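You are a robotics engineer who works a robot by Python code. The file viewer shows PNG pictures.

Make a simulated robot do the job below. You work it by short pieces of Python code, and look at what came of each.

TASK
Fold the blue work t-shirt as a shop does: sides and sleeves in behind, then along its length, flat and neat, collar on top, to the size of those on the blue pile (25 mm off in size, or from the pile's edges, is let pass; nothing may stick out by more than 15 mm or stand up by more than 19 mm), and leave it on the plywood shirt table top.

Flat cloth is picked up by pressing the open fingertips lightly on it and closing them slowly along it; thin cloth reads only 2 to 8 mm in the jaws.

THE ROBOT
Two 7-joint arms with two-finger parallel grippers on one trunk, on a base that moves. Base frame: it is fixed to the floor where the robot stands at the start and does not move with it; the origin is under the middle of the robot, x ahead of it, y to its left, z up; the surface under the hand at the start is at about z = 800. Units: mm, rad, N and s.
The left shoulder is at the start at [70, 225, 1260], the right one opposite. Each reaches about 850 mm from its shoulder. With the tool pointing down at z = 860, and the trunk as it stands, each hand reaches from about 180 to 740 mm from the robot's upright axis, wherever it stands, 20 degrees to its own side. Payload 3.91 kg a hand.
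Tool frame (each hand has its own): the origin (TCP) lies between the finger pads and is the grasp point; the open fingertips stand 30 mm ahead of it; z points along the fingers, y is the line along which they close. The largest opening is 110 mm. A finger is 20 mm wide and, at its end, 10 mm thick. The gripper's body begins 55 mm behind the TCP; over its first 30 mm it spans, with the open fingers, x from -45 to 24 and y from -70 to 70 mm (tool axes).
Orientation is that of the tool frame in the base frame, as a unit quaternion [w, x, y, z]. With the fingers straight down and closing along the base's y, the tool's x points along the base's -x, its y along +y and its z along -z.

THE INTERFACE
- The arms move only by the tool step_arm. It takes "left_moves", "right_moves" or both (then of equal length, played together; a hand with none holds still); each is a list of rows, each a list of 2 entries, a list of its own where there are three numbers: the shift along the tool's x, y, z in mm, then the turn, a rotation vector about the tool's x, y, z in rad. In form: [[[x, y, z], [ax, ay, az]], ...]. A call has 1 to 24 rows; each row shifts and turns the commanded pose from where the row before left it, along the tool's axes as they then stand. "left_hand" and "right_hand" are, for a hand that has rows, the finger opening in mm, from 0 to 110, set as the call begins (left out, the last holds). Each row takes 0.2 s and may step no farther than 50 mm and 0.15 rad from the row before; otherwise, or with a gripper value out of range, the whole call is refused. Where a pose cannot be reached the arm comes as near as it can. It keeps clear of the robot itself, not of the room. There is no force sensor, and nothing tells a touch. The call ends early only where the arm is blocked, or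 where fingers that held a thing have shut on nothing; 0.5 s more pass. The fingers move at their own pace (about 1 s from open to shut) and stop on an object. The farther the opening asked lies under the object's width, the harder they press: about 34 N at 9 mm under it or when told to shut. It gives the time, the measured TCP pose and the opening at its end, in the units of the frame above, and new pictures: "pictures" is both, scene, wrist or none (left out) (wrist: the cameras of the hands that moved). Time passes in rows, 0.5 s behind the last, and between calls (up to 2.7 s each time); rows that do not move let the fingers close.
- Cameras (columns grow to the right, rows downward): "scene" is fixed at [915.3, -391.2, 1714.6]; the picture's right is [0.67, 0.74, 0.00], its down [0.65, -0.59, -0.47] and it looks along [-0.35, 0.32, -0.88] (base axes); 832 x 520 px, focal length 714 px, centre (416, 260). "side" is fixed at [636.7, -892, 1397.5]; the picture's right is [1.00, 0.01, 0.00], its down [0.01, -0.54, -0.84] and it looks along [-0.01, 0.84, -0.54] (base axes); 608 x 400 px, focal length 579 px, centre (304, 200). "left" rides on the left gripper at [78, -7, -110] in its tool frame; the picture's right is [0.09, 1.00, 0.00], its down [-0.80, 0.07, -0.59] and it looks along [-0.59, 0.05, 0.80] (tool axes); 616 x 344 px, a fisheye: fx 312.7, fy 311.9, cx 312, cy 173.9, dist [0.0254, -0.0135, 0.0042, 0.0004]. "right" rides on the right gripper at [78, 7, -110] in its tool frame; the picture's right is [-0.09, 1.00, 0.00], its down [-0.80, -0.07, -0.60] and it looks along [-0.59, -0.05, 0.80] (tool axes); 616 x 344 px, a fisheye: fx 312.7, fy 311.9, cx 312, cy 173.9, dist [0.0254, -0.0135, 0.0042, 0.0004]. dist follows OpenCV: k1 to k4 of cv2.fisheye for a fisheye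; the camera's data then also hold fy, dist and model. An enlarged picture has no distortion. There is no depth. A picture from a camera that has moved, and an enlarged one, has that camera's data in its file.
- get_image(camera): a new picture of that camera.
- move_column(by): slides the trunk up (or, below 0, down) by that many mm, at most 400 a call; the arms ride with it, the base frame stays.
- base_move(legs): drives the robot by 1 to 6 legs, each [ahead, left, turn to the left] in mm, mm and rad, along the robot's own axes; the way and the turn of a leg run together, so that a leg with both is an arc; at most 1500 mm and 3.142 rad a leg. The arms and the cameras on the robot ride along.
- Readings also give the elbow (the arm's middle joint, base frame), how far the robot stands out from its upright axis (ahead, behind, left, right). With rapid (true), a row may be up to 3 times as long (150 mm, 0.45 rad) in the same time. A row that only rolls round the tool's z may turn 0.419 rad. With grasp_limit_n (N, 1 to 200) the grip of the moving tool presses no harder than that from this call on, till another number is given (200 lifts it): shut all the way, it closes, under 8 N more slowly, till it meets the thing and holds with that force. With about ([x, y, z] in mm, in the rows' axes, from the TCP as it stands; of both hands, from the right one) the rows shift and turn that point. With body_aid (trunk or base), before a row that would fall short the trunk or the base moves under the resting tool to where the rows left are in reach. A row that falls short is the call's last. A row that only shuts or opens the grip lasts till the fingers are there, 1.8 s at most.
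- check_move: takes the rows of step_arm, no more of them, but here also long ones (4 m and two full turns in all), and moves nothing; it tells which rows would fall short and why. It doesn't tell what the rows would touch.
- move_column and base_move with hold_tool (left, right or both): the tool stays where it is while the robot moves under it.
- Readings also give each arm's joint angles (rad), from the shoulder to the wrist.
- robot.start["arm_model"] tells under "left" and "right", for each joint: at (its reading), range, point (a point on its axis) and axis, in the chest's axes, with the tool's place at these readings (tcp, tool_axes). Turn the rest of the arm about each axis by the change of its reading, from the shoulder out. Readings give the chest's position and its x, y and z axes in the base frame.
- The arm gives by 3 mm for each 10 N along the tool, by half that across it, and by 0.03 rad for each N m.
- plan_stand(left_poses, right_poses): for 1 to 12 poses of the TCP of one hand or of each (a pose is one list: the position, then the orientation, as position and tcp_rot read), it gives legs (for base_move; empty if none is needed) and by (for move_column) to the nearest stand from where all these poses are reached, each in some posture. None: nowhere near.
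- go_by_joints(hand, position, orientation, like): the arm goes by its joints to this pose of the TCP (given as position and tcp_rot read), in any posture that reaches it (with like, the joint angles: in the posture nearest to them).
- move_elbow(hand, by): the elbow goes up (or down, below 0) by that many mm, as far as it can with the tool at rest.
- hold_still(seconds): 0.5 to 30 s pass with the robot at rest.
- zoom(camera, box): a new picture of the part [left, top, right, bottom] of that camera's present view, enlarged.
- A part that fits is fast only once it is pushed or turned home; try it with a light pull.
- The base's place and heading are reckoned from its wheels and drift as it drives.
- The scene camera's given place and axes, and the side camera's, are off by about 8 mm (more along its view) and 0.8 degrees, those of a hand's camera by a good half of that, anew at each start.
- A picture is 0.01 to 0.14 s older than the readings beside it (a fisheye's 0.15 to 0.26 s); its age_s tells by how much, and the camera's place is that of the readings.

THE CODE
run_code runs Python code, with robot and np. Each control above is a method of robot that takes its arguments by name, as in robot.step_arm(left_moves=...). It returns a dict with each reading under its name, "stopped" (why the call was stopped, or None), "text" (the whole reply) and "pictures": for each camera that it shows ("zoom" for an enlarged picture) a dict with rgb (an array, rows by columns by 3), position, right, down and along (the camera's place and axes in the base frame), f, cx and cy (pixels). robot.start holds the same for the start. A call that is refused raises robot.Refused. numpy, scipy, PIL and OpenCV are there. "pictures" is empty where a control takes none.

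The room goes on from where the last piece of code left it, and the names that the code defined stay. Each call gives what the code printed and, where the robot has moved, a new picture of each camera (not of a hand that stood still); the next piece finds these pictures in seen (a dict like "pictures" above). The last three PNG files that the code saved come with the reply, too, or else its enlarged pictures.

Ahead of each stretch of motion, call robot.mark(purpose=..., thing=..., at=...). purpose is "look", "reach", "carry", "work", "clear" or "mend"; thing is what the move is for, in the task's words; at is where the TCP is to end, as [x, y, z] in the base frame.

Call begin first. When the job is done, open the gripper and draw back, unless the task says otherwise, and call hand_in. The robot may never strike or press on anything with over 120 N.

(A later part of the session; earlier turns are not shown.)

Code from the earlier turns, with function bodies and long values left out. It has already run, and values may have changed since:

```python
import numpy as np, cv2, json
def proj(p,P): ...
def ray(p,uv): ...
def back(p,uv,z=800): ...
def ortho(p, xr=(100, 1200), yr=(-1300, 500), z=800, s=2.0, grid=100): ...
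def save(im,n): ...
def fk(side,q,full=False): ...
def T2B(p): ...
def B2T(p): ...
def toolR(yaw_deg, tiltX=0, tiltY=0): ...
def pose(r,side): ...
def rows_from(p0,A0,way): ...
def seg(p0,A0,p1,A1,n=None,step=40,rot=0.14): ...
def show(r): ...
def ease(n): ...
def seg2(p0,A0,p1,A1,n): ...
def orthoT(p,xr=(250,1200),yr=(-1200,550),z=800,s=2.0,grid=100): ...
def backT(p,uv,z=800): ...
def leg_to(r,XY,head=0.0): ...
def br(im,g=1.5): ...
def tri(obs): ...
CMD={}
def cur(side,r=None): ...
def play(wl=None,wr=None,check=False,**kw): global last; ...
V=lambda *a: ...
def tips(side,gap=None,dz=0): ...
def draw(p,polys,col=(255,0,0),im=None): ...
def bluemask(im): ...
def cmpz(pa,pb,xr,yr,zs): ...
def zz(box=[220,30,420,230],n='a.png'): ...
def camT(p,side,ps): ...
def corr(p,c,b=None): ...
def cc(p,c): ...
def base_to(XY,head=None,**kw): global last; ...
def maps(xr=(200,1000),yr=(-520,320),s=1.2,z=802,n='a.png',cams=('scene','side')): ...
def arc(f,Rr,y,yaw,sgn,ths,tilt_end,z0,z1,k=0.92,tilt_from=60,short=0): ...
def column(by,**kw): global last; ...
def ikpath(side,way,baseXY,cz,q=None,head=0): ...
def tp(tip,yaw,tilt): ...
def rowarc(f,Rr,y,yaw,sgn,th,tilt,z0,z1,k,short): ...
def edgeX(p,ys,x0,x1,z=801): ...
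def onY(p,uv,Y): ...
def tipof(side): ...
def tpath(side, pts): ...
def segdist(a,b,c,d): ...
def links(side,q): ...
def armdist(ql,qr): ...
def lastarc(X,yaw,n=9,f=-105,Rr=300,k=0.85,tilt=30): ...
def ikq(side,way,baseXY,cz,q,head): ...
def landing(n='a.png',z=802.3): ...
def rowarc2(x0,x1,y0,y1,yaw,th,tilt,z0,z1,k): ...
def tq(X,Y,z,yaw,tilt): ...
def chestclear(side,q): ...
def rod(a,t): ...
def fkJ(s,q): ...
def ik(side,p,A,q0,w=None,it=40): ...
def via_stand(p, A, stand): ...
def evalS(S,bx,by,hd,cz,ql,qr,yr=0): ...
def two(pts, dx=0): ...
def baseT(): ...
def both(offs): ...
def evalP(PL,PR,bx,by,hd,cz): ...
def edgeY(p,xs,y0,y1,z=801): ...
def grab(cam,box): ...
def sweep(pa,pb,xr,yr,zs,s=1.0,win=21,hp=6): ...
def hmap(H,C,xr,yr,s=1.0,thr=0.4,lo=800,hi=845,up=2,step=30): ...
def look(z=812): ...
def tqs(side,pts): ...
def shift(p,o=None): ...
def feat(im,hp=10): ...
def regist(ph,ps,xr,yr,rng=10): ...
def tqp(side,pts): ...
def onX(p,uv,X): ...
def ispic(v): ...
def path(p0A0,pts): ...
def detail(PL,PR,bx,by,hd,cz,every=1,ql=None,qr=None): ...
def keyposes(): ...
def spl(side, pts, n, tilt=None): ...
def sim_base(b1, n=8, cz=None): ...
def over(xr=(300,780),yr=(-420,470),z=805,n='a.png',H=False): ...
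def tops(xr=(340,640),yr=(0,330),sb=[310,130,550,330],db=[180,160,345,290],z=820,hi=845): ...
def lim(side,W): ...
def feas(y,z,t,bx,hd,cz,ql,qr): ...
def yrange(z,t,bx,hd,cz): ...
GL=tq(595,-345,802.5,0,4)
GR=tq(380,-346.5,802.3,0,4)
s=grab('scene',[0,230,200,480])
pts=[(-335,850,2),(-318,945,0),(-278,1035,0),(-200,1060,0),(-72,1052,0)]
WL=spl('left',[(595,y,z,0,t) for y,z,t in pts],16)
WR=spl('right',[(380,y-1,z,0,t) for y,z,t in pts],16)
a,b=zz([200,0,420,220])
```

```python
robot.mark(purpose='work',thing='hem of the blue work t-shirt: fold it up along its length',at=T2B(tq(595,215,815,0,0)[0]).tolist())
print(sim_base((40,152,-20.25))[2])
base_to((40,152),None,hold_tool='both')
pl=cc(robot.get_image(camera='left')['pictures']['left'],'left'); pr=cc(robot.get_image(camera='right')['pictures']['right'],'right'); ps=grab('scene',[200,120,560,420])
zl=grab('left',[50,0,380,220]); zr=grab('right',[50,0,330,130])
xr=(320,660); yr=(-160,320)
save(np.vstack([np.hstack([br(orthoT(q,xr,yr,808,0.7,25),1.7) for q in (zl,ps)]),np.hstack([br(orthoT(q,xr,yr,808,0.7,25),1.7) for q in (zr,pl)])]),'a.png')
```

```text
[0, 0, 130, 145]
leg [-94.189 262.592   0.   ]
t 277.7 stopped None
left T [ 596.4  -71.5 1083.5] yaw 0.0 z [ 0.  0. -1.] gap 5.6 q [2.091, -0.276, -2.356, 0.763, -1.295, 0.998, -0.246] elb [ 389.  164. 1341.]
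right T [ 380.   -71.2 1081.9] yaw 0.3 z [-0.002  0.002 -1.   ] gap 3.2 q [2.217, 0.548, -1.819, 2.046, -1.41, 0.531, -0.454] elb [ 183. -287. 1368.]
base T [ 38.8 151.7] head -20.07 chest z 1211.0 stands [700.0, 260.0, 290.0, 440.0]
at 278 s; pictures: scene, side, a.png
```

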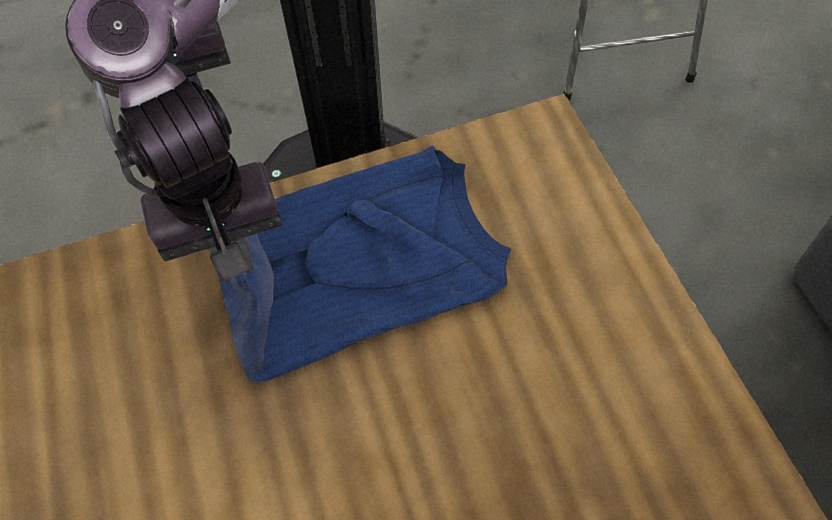

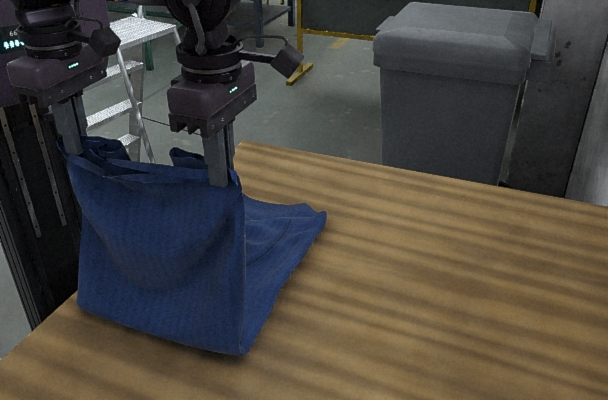

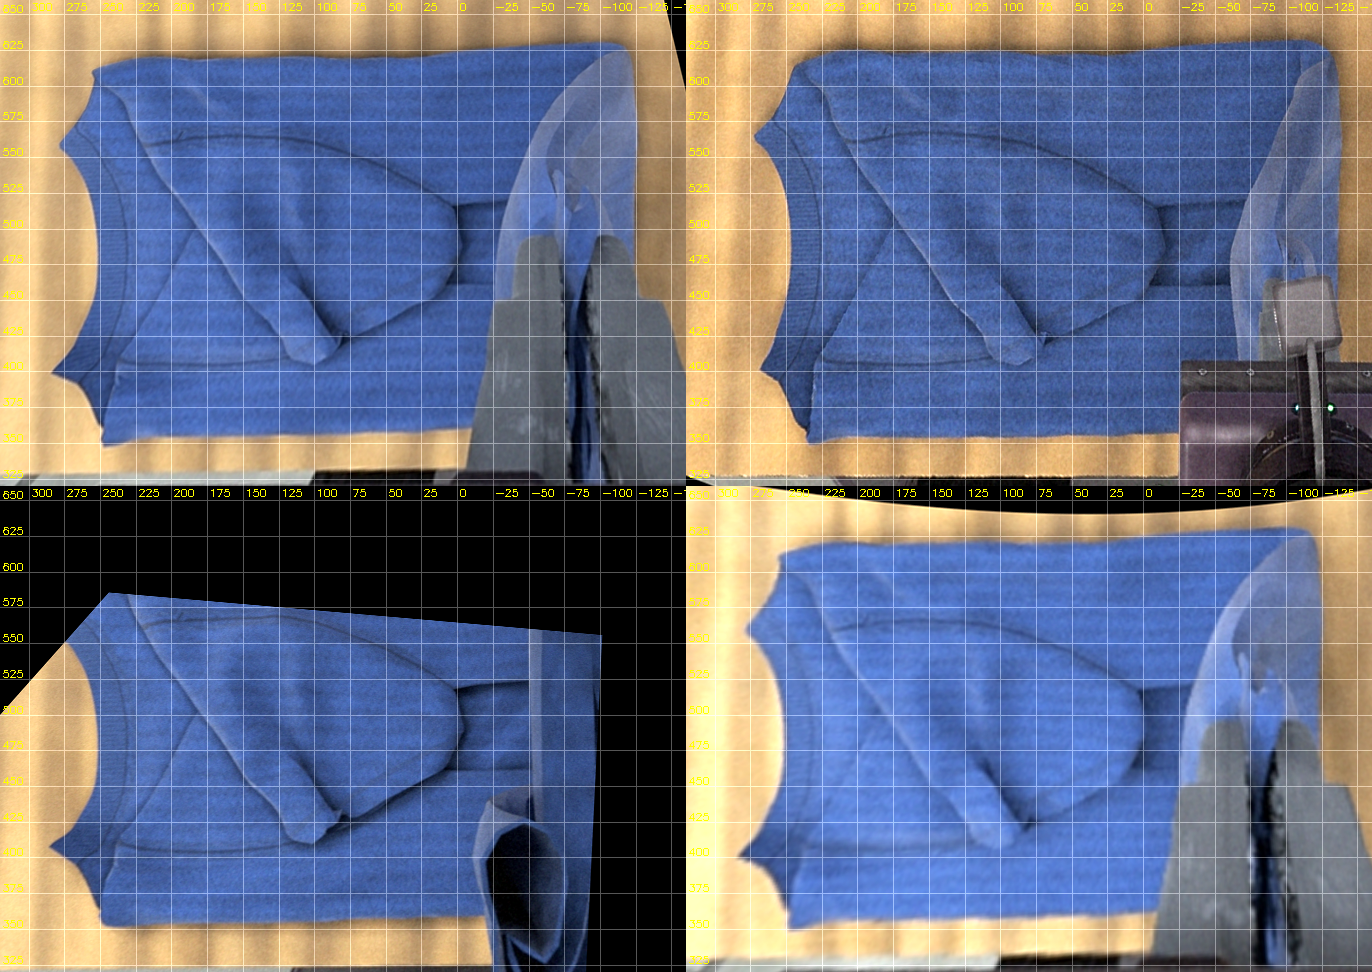

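```python
pts=[(-71.5,1053,0),(0,1042,0),(110,952,0),(185,876,0),(214,842,0)]
WL=spl('left',[(596+(y+71.5)/285*1,y,z,0,t) for y,z,t in pts],18); WR=spl('right',[(380-(y+71.5)/285*1,y,z,0,t) for y,z,t in pts],18)
print(lim('left',WL),lim('right',WR),evalP(WL,WR,*baseT(),-20.07,1211))
play(WL,WR,check=True)
play(WL+[tq(597,240,815,0,0),tq(597,242,805,0,-6)],WR+[tq(379,240,815,0,0),tq(379,242,805,0,-6)],check=True)
print(evalP(WL+[tq(597,240,815,0,0),tq(597,242,805,0,-6)],WR+[tq(379,240,815,0,0),tq(379,242,805,0,-6)],*baseT(),-20.07,1211))
```

```text
(18, np.float64(27.0), np.float64(0.001)) (18, np.float64(27.0), np.float64(0.005)) (0, 0, 131, 158)
right hand would fall short: row 17 (row 17: the arm would meet the robot's body; short by 13.0 mm and 0.0 rad; another posture of the arm reaches the last pose; with body_aid the robot looks for a place from which the rows are in reach)
right hand would fall short: row 17, 19, 20 (row 17: the arm would meet the robot's body; short by 13.0 mm and 0.0 rad; no clear posture reaches the last pose from here; it does with the base 0.0 mm ahead and 100.0 to the left; it does with the tool turned by [0.244, -0.087, 0.0] rad about the base axes; with body_aid the robot looks for a place from which the rows are in reach)
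(0, 35, 131, 158)
at 278 s; pictures: scene, side
```

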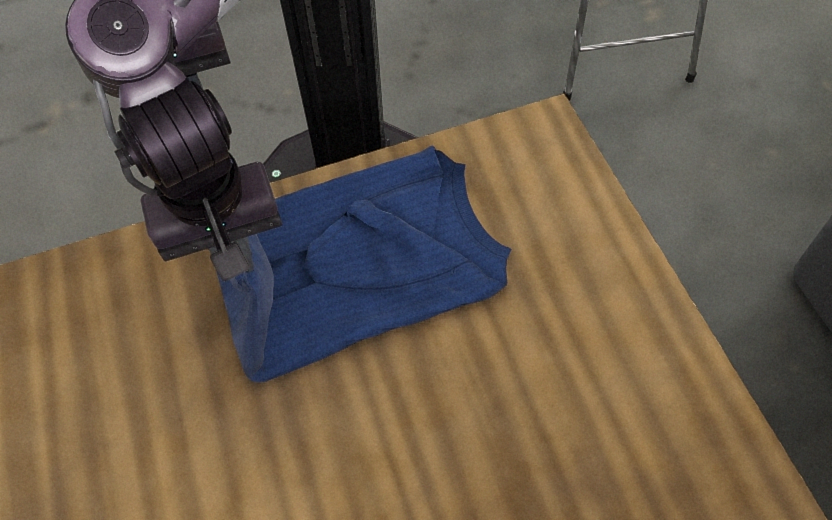

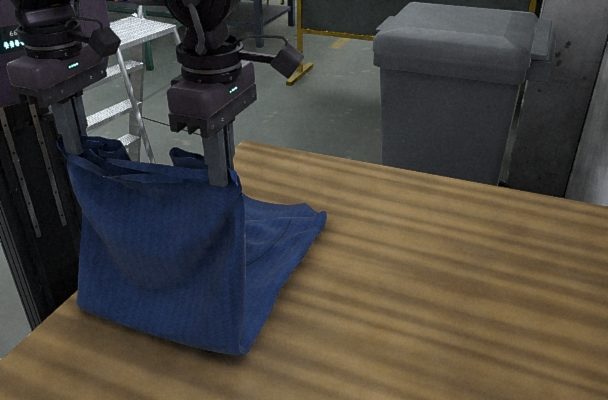

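```python
b0=baseT(); base_to((b0[0],b0[1]+72),None)
yl,yr_=tipof('left'),tipof('right'); print(yl,yr_)
pts=[(110,952),(185,876),(214,842)]
WL=spl('left',[tuple(yl)+(0,0)]+[(597,y,z,0,0) for y,z in pts],14); WR=spl('right',[tuple(yr_)+(0,0)]+[(379,y,z,0,0) for y,z in pts],14)
print(lim('left',WL),lim('right',WR),evalP(WL,WR,*baseT(),-20.07,1211))
play(WL+[tq(597,240,815,0,0),tq(597,244,805,0,-6)],WR+[tq(379,240,815,0,0),tq(379,244,805,0,-6)],check=True)
```

```text
leg [-24.714  67.626   0.   ]
t 279.7 stopped None
left T [ 596.9    2.6 1083.5] yaw 0.0 z [ 0.    -0.002 -1.   ] gap 5.6 q [2.091, -0.274, -2.356, 0.763, -1.295, 1.0, -0.246] elb [ 390.  236. 1341.]
right T [ 380.5    3.  1081.9] yaw 0.3 z [-0.002 -0.    -1.   ] gap 3.2 q [2.217, 0.546, -1.819, 2.044, -1.41, 0.531, -0.456] elb [ 183. -214. 1368.]
base T [ 41.6 228.3] head -20.02 chest z 1211.0 stands [700.0, 260.0, 290.0, 430.0]
[ 596.93062525    2.53613371 1053.50005997] [ 380.44797478    3.02612039 1051.90006001]
(14, np.float64(26.6), np.float64(0.002)) (14, np.float64(26.5), np.float64(0.005)) (0, 0, 132, 183)
right hand would fall short: row 16 (row 16: the arm would meet the robot's body; short by 6.0 mm and 0.052 rad; another posture of the arm reaches the last pose; with body_aid the robot looks for a place from which the rows are in reach)
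at 280 s; pictures: scene, right, left, side
```

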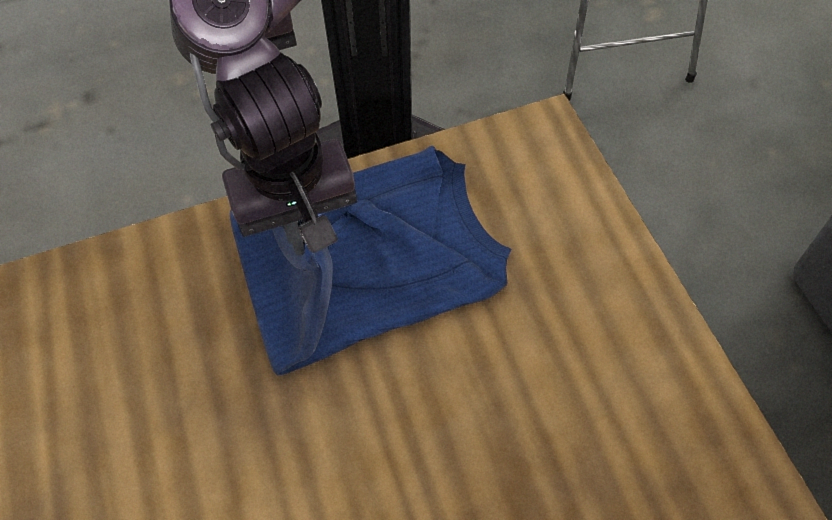

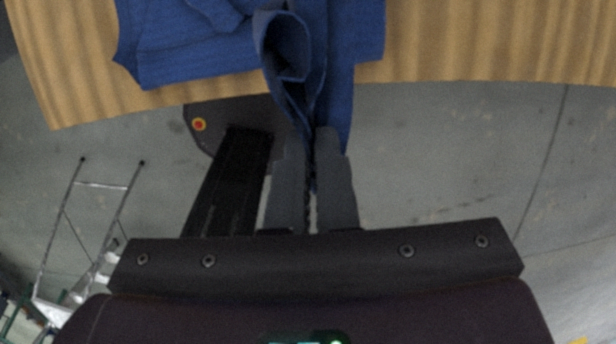

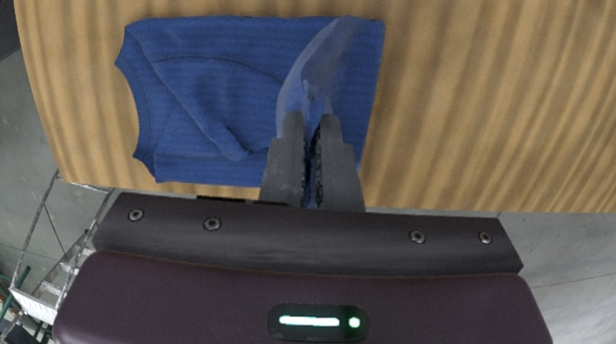

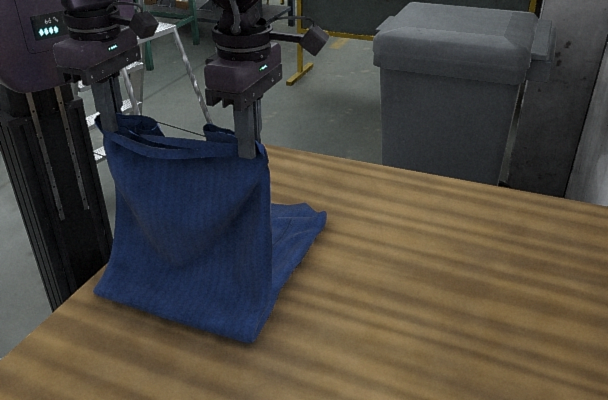

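```python
pts=[(108,958),(175,890),(205,850)]
WL=spl('left',[tuple(yl)+(0,0)]+[(597,y,z,0,0) for y,z in pts],14); WR=spl('right',[tuple(yr_)+(0,0)]+[(379,y,z,0,0) for y,z in pts],14)
play(WL,WR)
def pk(z=812,xr=(320,670),yr=(-160,320),n='a.png'):
    a=grab('scene',[200,110,570,420]); b=grab('side',[70,150,360,380])
    save(np.hstack([br(orthoT(q,xr,yr,z,0.6,25),1.6) for q in (a,b)]),n); return a,b
a,b=pk(); save(cv2.resize(br(b['rgb'],1.8),None,fx=1.5,fy=1.5,interpolation=cv2.INTER_CUBIC),'b.png')
_=zz([150,0,470,230],'c.png')
```

```text
t 284.2 stopped None
left T [596.2 205.3 879.3] yaw -0.1 z [ 0.    -0.002 -1.   ] gap 5.8 q [1.843, 0.487, -2.213, 1.545, -1.061, 0.248, -0.173] elb [ 477.  440. 1274.]
right T [378.9 205.2 879.6] yaw 0.1 z [-0.002 -0.    -1.   ] gap 3.2 q [1.82, -0.168, -1.991, 1.761, -1.075, 0.155, -0.01] elb [ 320.  -44. 1277.]
base T [ 41.6 228.1] head -20.02 chest z 1212.0 stands [630.0, 260.0, 430.0, 290.0]
left meas-cmd [-0.8  0.3 -0.7] [-0.11 -0.02 -0.08]
right meas-cmd [-0.1  0.2 -0.4] [-0.02  0.11  0.15]
at 284 s; pictures: scene, right, left, side, a.png, b.png, c.png
```

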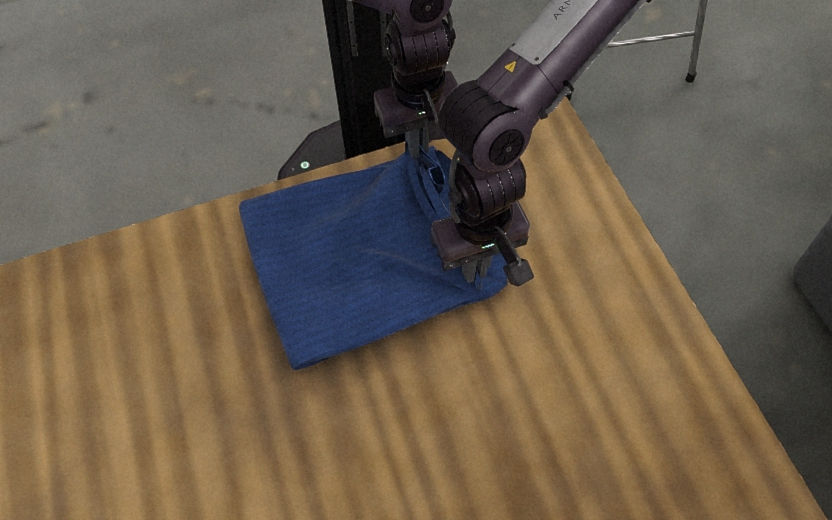

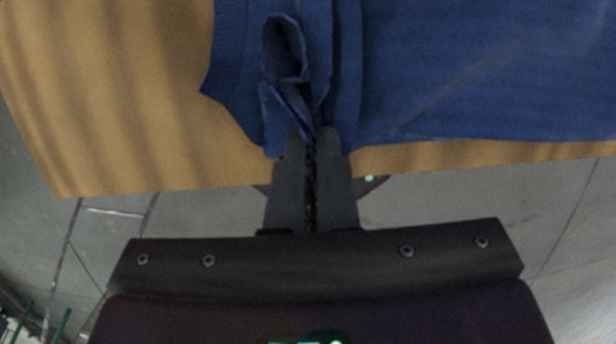

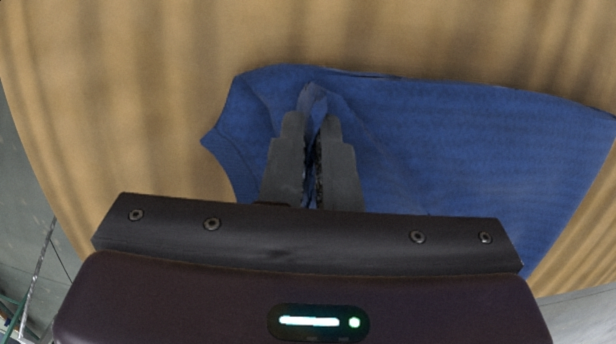

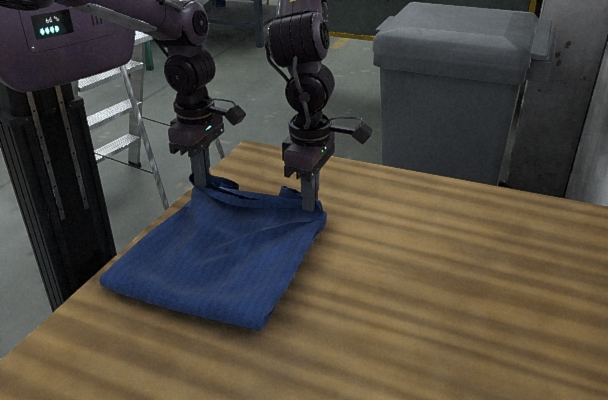

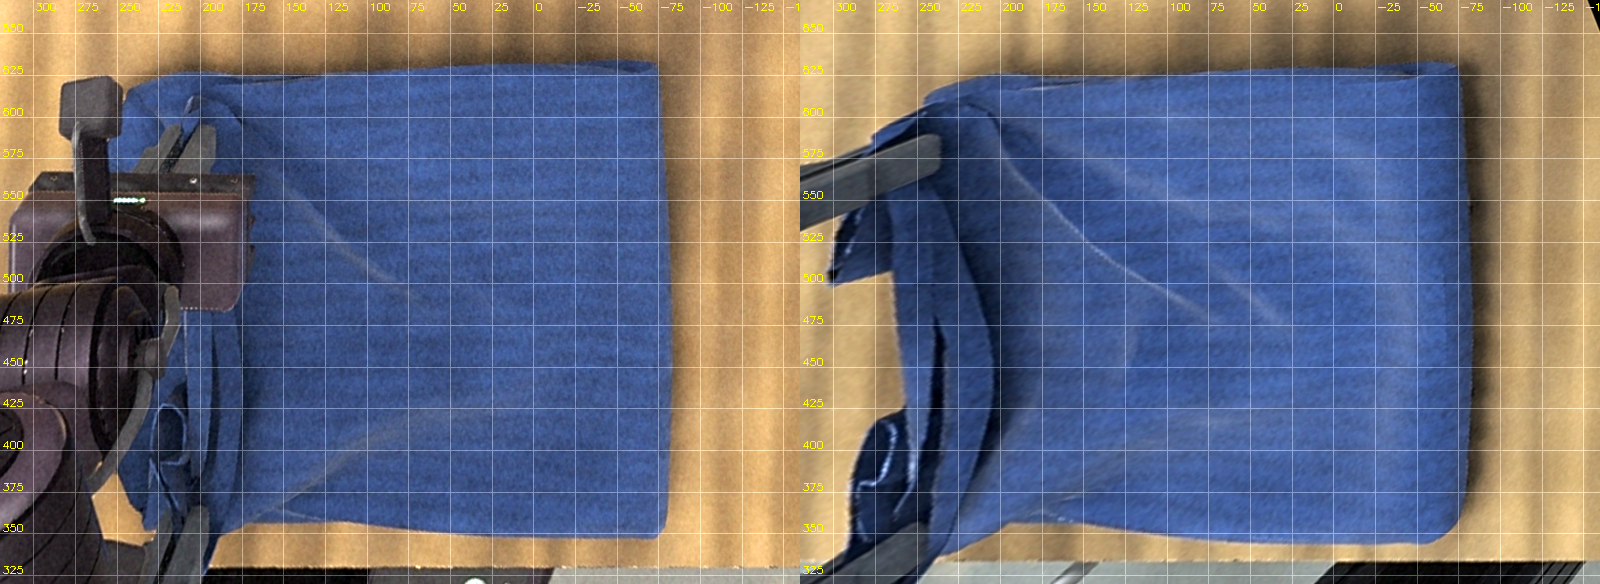

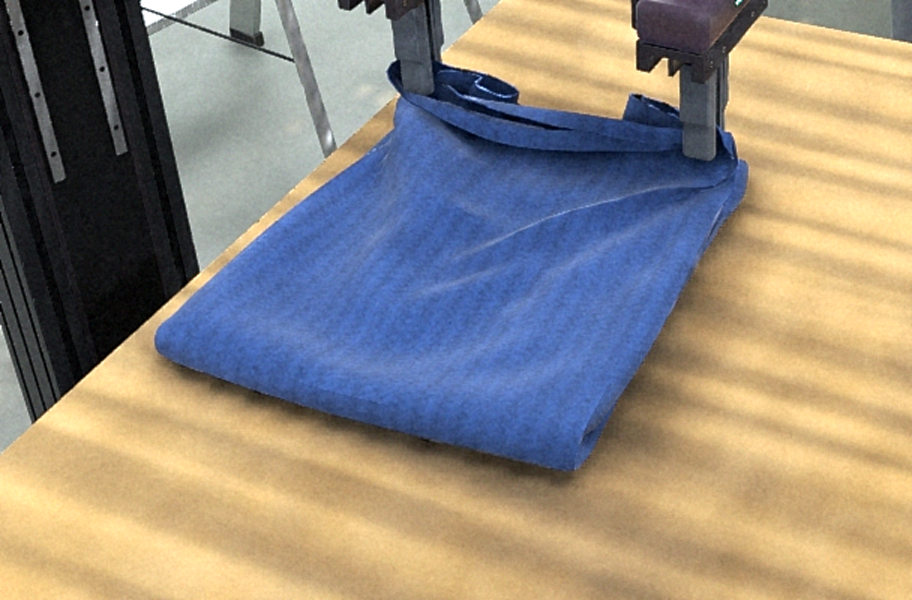

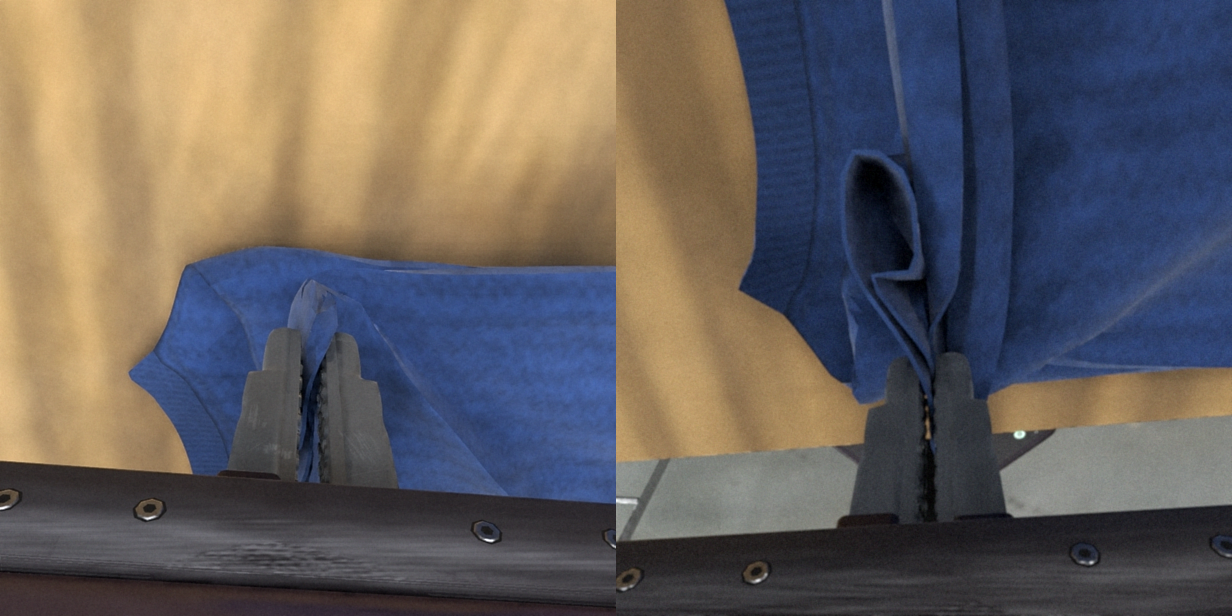

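```python
WL=seg2(*CMD['left'],*tq(598,222,822,0,0),3); WR=seg2(*CMD['right'],*tq(379,222,822,0,0),3)
play(WL,WR)
pts=[(226,821),(232,820),(238,820),(246,820),(250,832),(246,850),(238,862)]
WL=[tq(598,y,z,0,0) for y,z in pts]; WR=[tq(379,y,z,0,0) for y,z in pts]
play(WL,WR,check=True)
```

```text
t 285.4 stopped None
left T [597.1 222.2 852.2] yaw -0.1 z [ 0.001 -0.004 -1.   ] gap 6.0 q [1.765, 0.538, -2.185, 1.532, -1.058, 0.182, -0.227] elb [ 479.  452. 1251.]
right T [379.1 221.7 851.8] yaw 0.3 z [-0.002 -0.002 -1.   ] gap 3.4 q [1.759, -0.241, -2.032, 1.682, -1.051, 0.126, -0.012] elb [ 325.  -24. 1256.]
base T [ 41.6 228.1] head -20.02 chest z 1211.0 stands [620.0, 260.0, 450.0, 290.0]
left meas-cmd [-0.9  0.2  0.2] [-0.23 -0.04 -0.08]
right meas-cmd [ 0.1 -0.3 -0.2] [-0.13  0.09  0.26]
every row is in reach
at 286 s; pictures: scene, right, left, side
```

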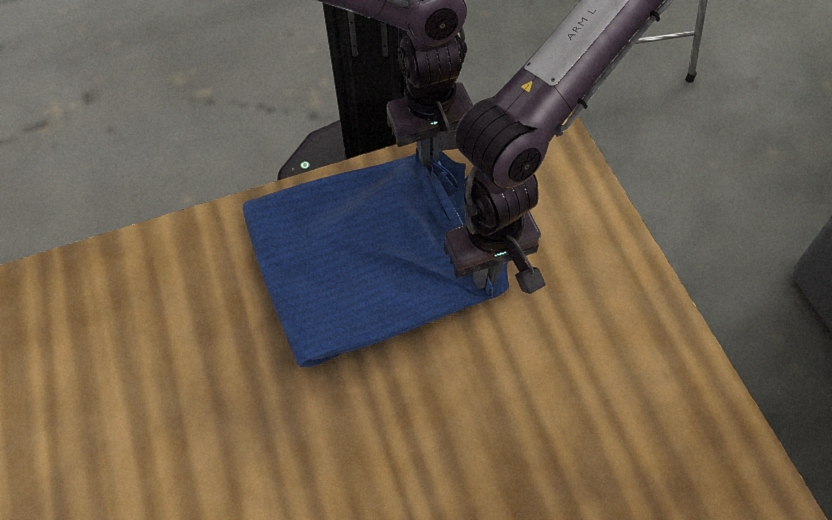

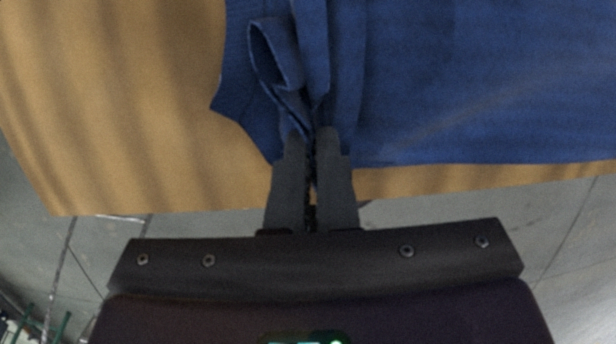

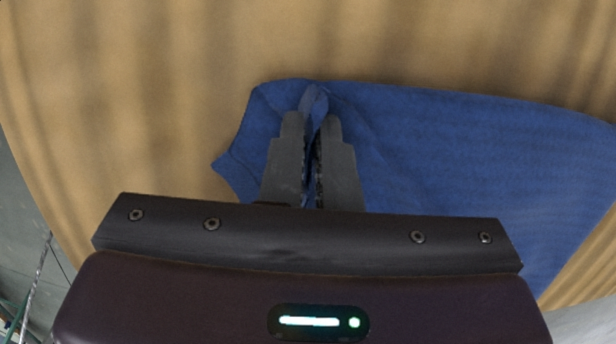

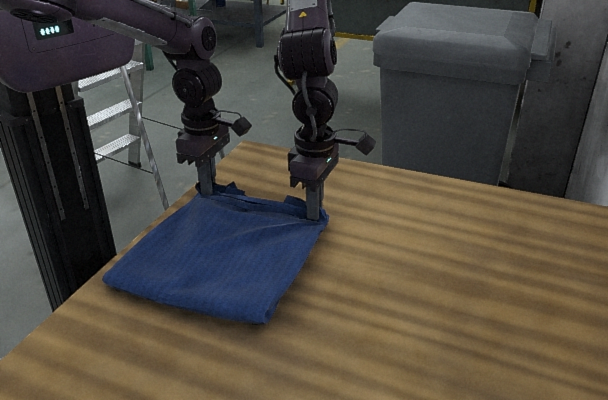

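```python
pts=[(222,822),(230,821),(240,821),(249,824),(250,842),(242,865)]
WL=[tq(598,y,z,0,0) for y,z in pts]; WR=[tq(379,y,z,0,0) for y,z in pts]
robot.mark(purpose='clear',thing='hem of the blue work t-shirt',at=T2B(WL[-1][0]).tolist())
play(WL,WR,left_hand=20,right_hand=20)
a,b=pk(); b=grab('side',[170,150,350,260]); save(cv2.resize(br(b['rgb'],1.9),None,fx=1.5,fy=1.5,interpolation=cv2.INTER_CUBIC),'b.png')
_=zz([170,0,450,230],'c.png')
```

```text
t 292.9 stopped None
left T [597.6 243.4 894.3] yaw -0.1 z [-0.001 -0.004 -1.   ] gap 19.8 q [1.859, 0.625, -2.162, 1.618, -1.136, 0.211, -0.25] elb [ 470.  480. 1272.]
right T [379.9 242.5 895. ] yaw 0.3 z [-0.004 -0.003 -1.   ] gap 20.4 q [1.824, -0.26, -1.923, 1.681, -1.131, 0.199, 0.016] elb [ 322.  -16. 1276.]
base T [ 41.6 228.1] head -20.02 chest z 1211.0 stands [610.0, 260.0, 470.0, 290.0]
left meas-cmd [-0.4  1.4 -0.7] [-0.25  0.07 -0.08]
right meas-cmd [ 0.9  0.5 -0. ] [-0.16  0.2   0.26]
at 294 s; pictures: scene, right, left, side, a.png, b.png, c.png
```

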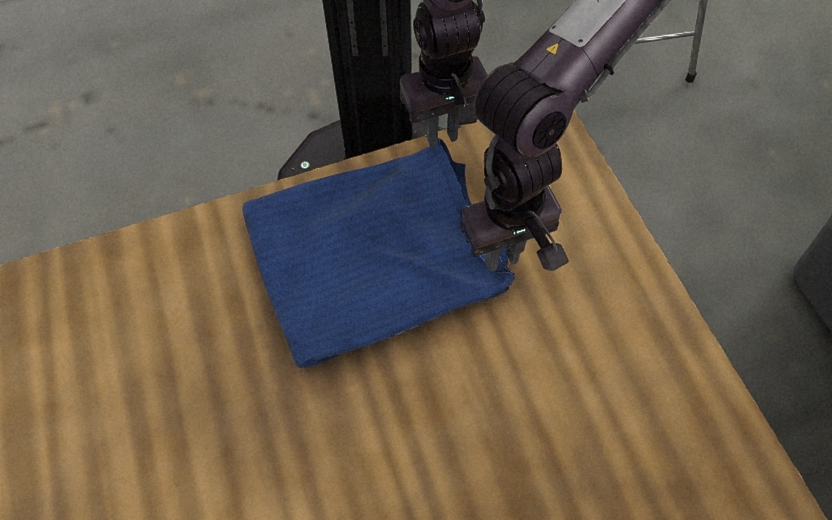

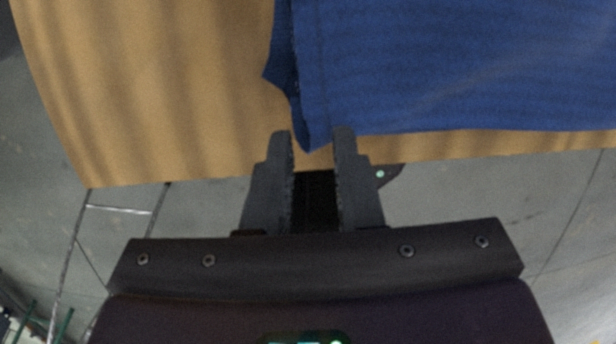

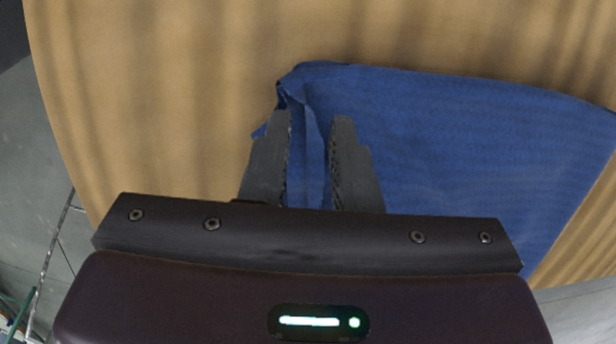

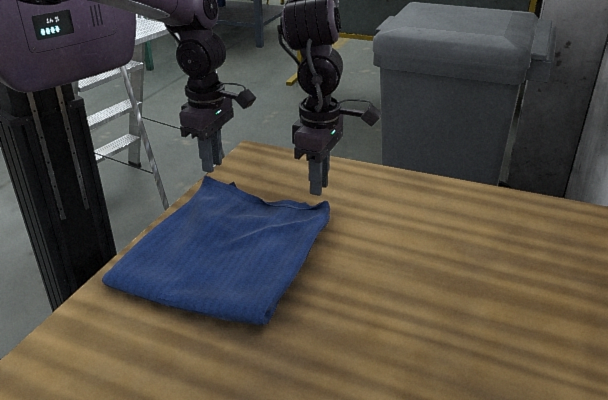

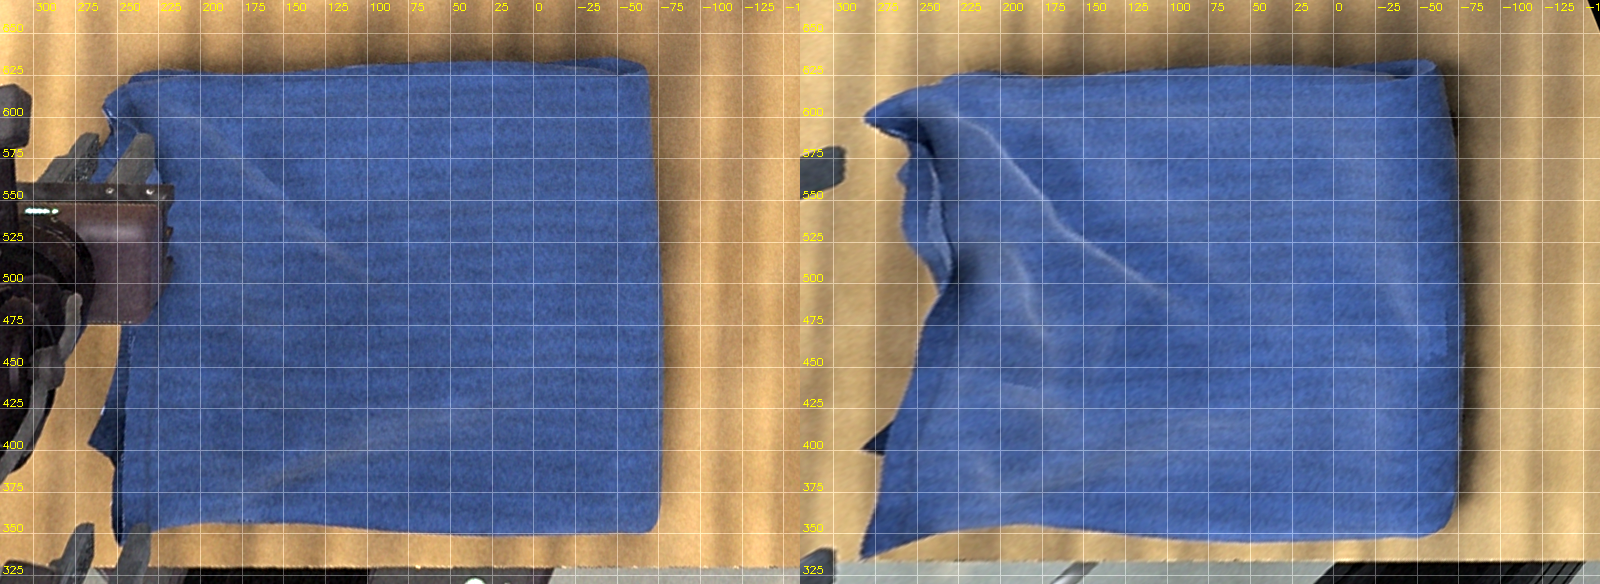

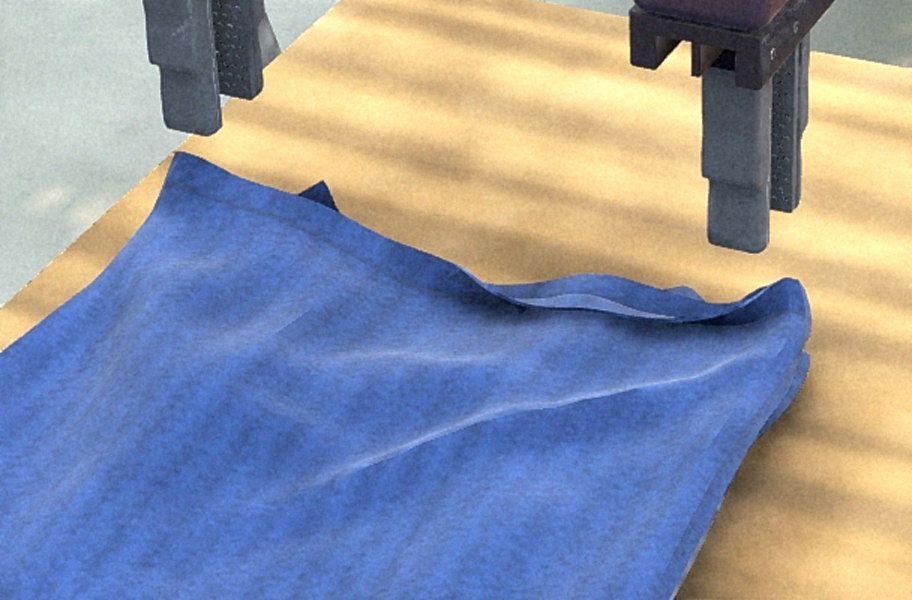

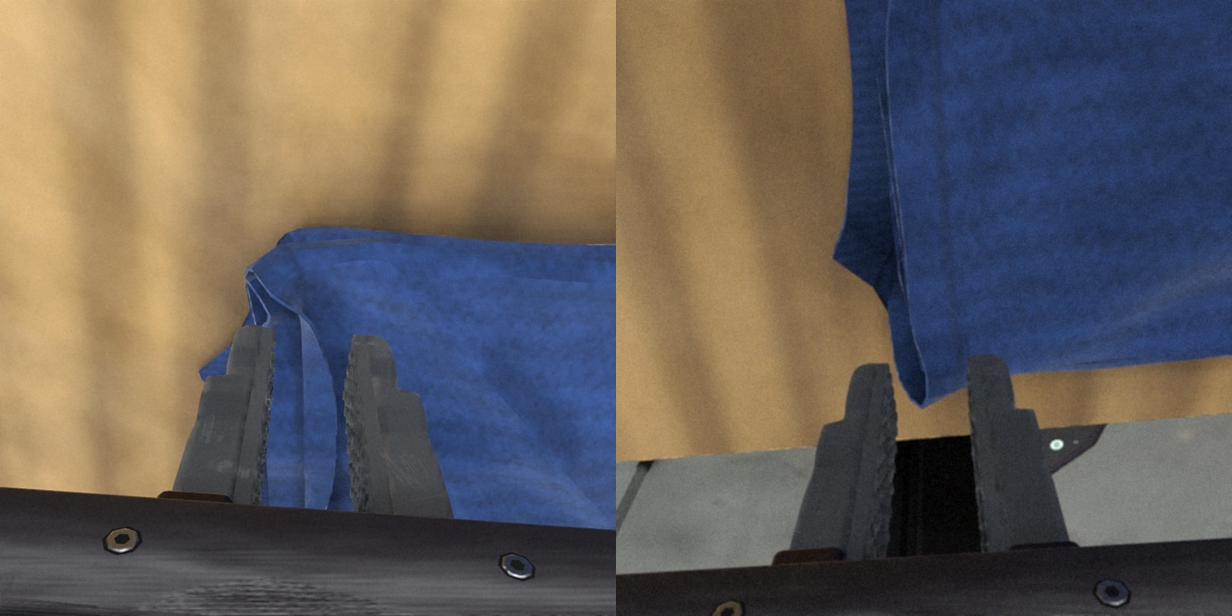

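```python
WR=spl('right',[(379,242,865,0),(430,130,872,0),(520,22,850,0),(530,12,825,0),(530,12,807.5,0)],12)
WL=spl('left',[(598,242,865,0),(565,205,858,0),(543,194,835,0)],12)
WL2=[tq(543,y,z,0,0) for y,z in((198,818),(208,814),(222,813),(236,812),(250,811),(262,811),(266,826),(252,846))]+[tq(570,222,848,0,0),tq(590,200,838,0,0)]+[tq(x,y,z,0,0) for x,y,z in((592,200,819),(596,212,815),(601,226,814),(606,240,813),(610,254,813),(611,260,830),(604,252,858))]
print(lim('left',WL+WL2),lim('right',WR),evalP(WL+WL2,WR+[WR[-1]]*len(WL2),*baseT(),-20.02,1211))
_=detail(WL+WL2,WR+[WR[-1]]*len(WL2),*baseT(),-20.02,1211,3)
play(WL,WR,check=True)
```

```text
(29, np.float64(40.4), np.float64(0.0)) (12, np.float64(36.0), np.float64(0.0)) (0, 0, 103, 178)
0 [595. 238. 895.] 0 [384. 226. 897.] 0 126 305 178 [ 1.8  0.6 -2.2  1.6 -1.1  0.2 -0.2] [ 1.8 -0.2 -1.9  1.7 -1.1  0.2 -0. ]
3 [582. 220. 893.] 0 [415. 156. 902.] 0 103 300 229 [ 1.8  0.6 -2.1  1.6 -1.1  0.2 -0.2] [ 1.9 -0.  -2.   1.7 -1.1  0.2 -0.2]
6 [565. 205. 888.] 0 [472.  74. 897.] 0 130 294 248 [ 1.8  0.5 -2.1  1.6 -1.1  0.2 -0.1] [ 1.9  0.1 -2.1  1.6 -1.   0.3 -0.4]
9 [550. 196. 874.] 0 [524.  18. 875.] 0 165 291 252 [ 1.8  0.5 -2.1  1.7 -1.1  0.1 -0.1] [ 1.8  0.1 -2.2  1.4 -1.   0.4 -0.6]
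12 [543. 198. 848.] 0 [530.  12. 838.] 0 172 291 253 [ 1.7  0.5 -2.1  1.7 -1.1  0.1 -0.1] [ 1.7  0.1 -2.3  1.3 -0.9  0.3 -0.6]
15 [543. 236. 842.] 0 [530.  12. 838.] 0 209 298 253 [ 1.7  0.6 -2.2  1.7 -1.1  0.1 -0.1] [ 1.7  0.1 -2.3  1.3 -0.9  0.3 -0.6]
18 [543. 266. 856.] 0 [530.  12. 838.] 0 239 299 253 [ 1.8  0.7 -2.2  1.8 -1.1  0.1 -0.2] [ 1.7  0.1 -2.3  1.3 -0.9  0.3 -0.6]
21 [590. 200. 868.] 0 [530.  12. 838.] 0 184 296 253 [ 1.8  0.5 -2.1  1.5 -1.1  0.2 -0.2] [ 1.7  0.1 -2.3  1.3 -0.9  0.3 -0.6]
24 [601. 226. 844.] 0 [530.  12. 838.] 0 210 302 253 [ 1.7  0.5 -2.2  1.5 -1.   0.2 -0.2] [ 1.7  0.1 -2.3  1.3 -0.9  0.3 -0.6]
27 [611. 260. 860.] 0 [530.  12. 838.] 0 245 310 253 [ 1.8  0.6 -2.2  1.5 -1.1  0.2 -0.3] [ 1.7  0.1 -2.3  1.3 -0.9  0.3 -0.6]
every row is in reach
at 294 s; pictures: scene, side
```

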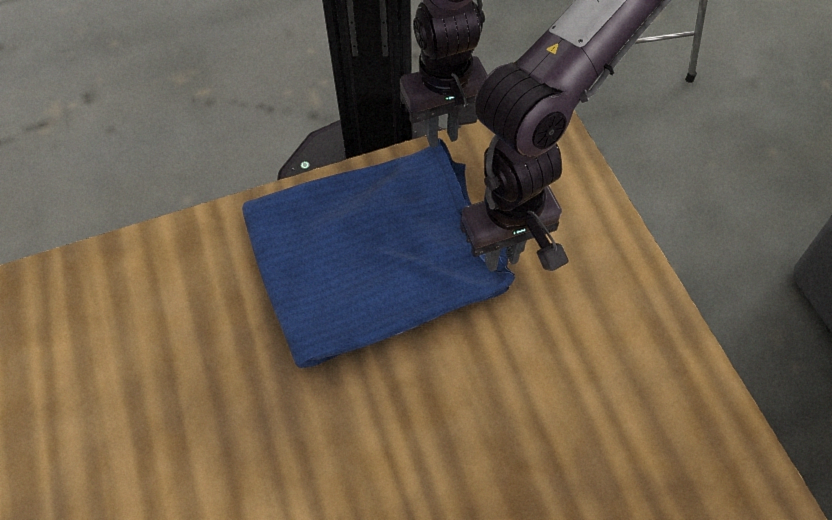

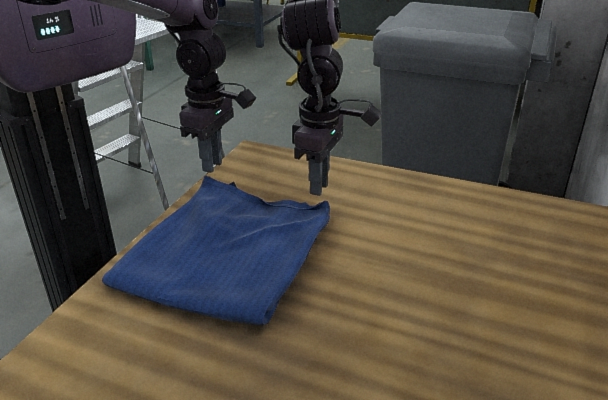

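```python
WR=spl('right',[(379,242,865,0),(395,125,872,0),(490,28,858,0),(528,12,830,0),(530,12,807.5,0)],12)
WL=spl('left',[(598,242,865,0),(570,208,858,0),(545,200,838,0)],12)
WL2=[tq(543,y,z,0,0) for y,z in((204,823),(212,818),(224,816),(237,814),(250,813),(262,813),(268,828),(262,850),(250,866))]
print(lim('left',WL+WL2),lim('right',WR),evalP(WL+WL2,WR+[WR[-1]]*len(WL2),*baseT(),-20.02,1211))
robot.mark(purpose='work',thing='hem of the blue work t-shirt: smooth its edge',at=T2B(WL2[5][0]).tolist())
play(WL+WL2,WR+[WR[-1]]*len(WL2),right_hand=40)
a,b=pk(); b=grab('side',[170,150,350,260]); save(cv2.resize(br(b['rgb'],1.9),None,fx=1.5,fy=1.5,interpolation=cv2.INTER_CUBIC),'b.png')
p=grab('left',[170,0,450,230]); save(br(p['rgb'],1.7),'c.png')
```

```text
(21, np.float64(22.8), np.float64(0.0)) (12, np.float64(37.1), np.float64(0.0)) (0, 0, 130, 175)
t 298.2 stopped None
left T [542.4 250.8 895.8] yaw -0.1 z [ 0.001 -0.004 -1.   ] gap 19.8 q [1.895, 0.71, -2.161, 1.854, -1.141, 0.129, -0.119] elb [ 462.  505. 1276.]
right T [529.8  11.6 838.5] yaw 0.3 z [-0.006 -0.001 -1.   ] gap 40.4 q [1.724, 0.07, -2.222, 1.279, -0.99, 0.321, -0.674] elb [ 307. -117. 1244.]
base T [ 41.6 228.1] head -20.02 chest z 1210.5 stands [640.0, 260.0, 490.0, 310.0]
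left meas-cmd [-0.6  0.8 -0.2] [-0.23 -0.04 -0.08]
right meas-cmd [-0.2 -0.4  1. ] [-0.06  0.34  0.26]
at 300 s; pictures: scene, right, left, side, a.png, b.png, c.png
```

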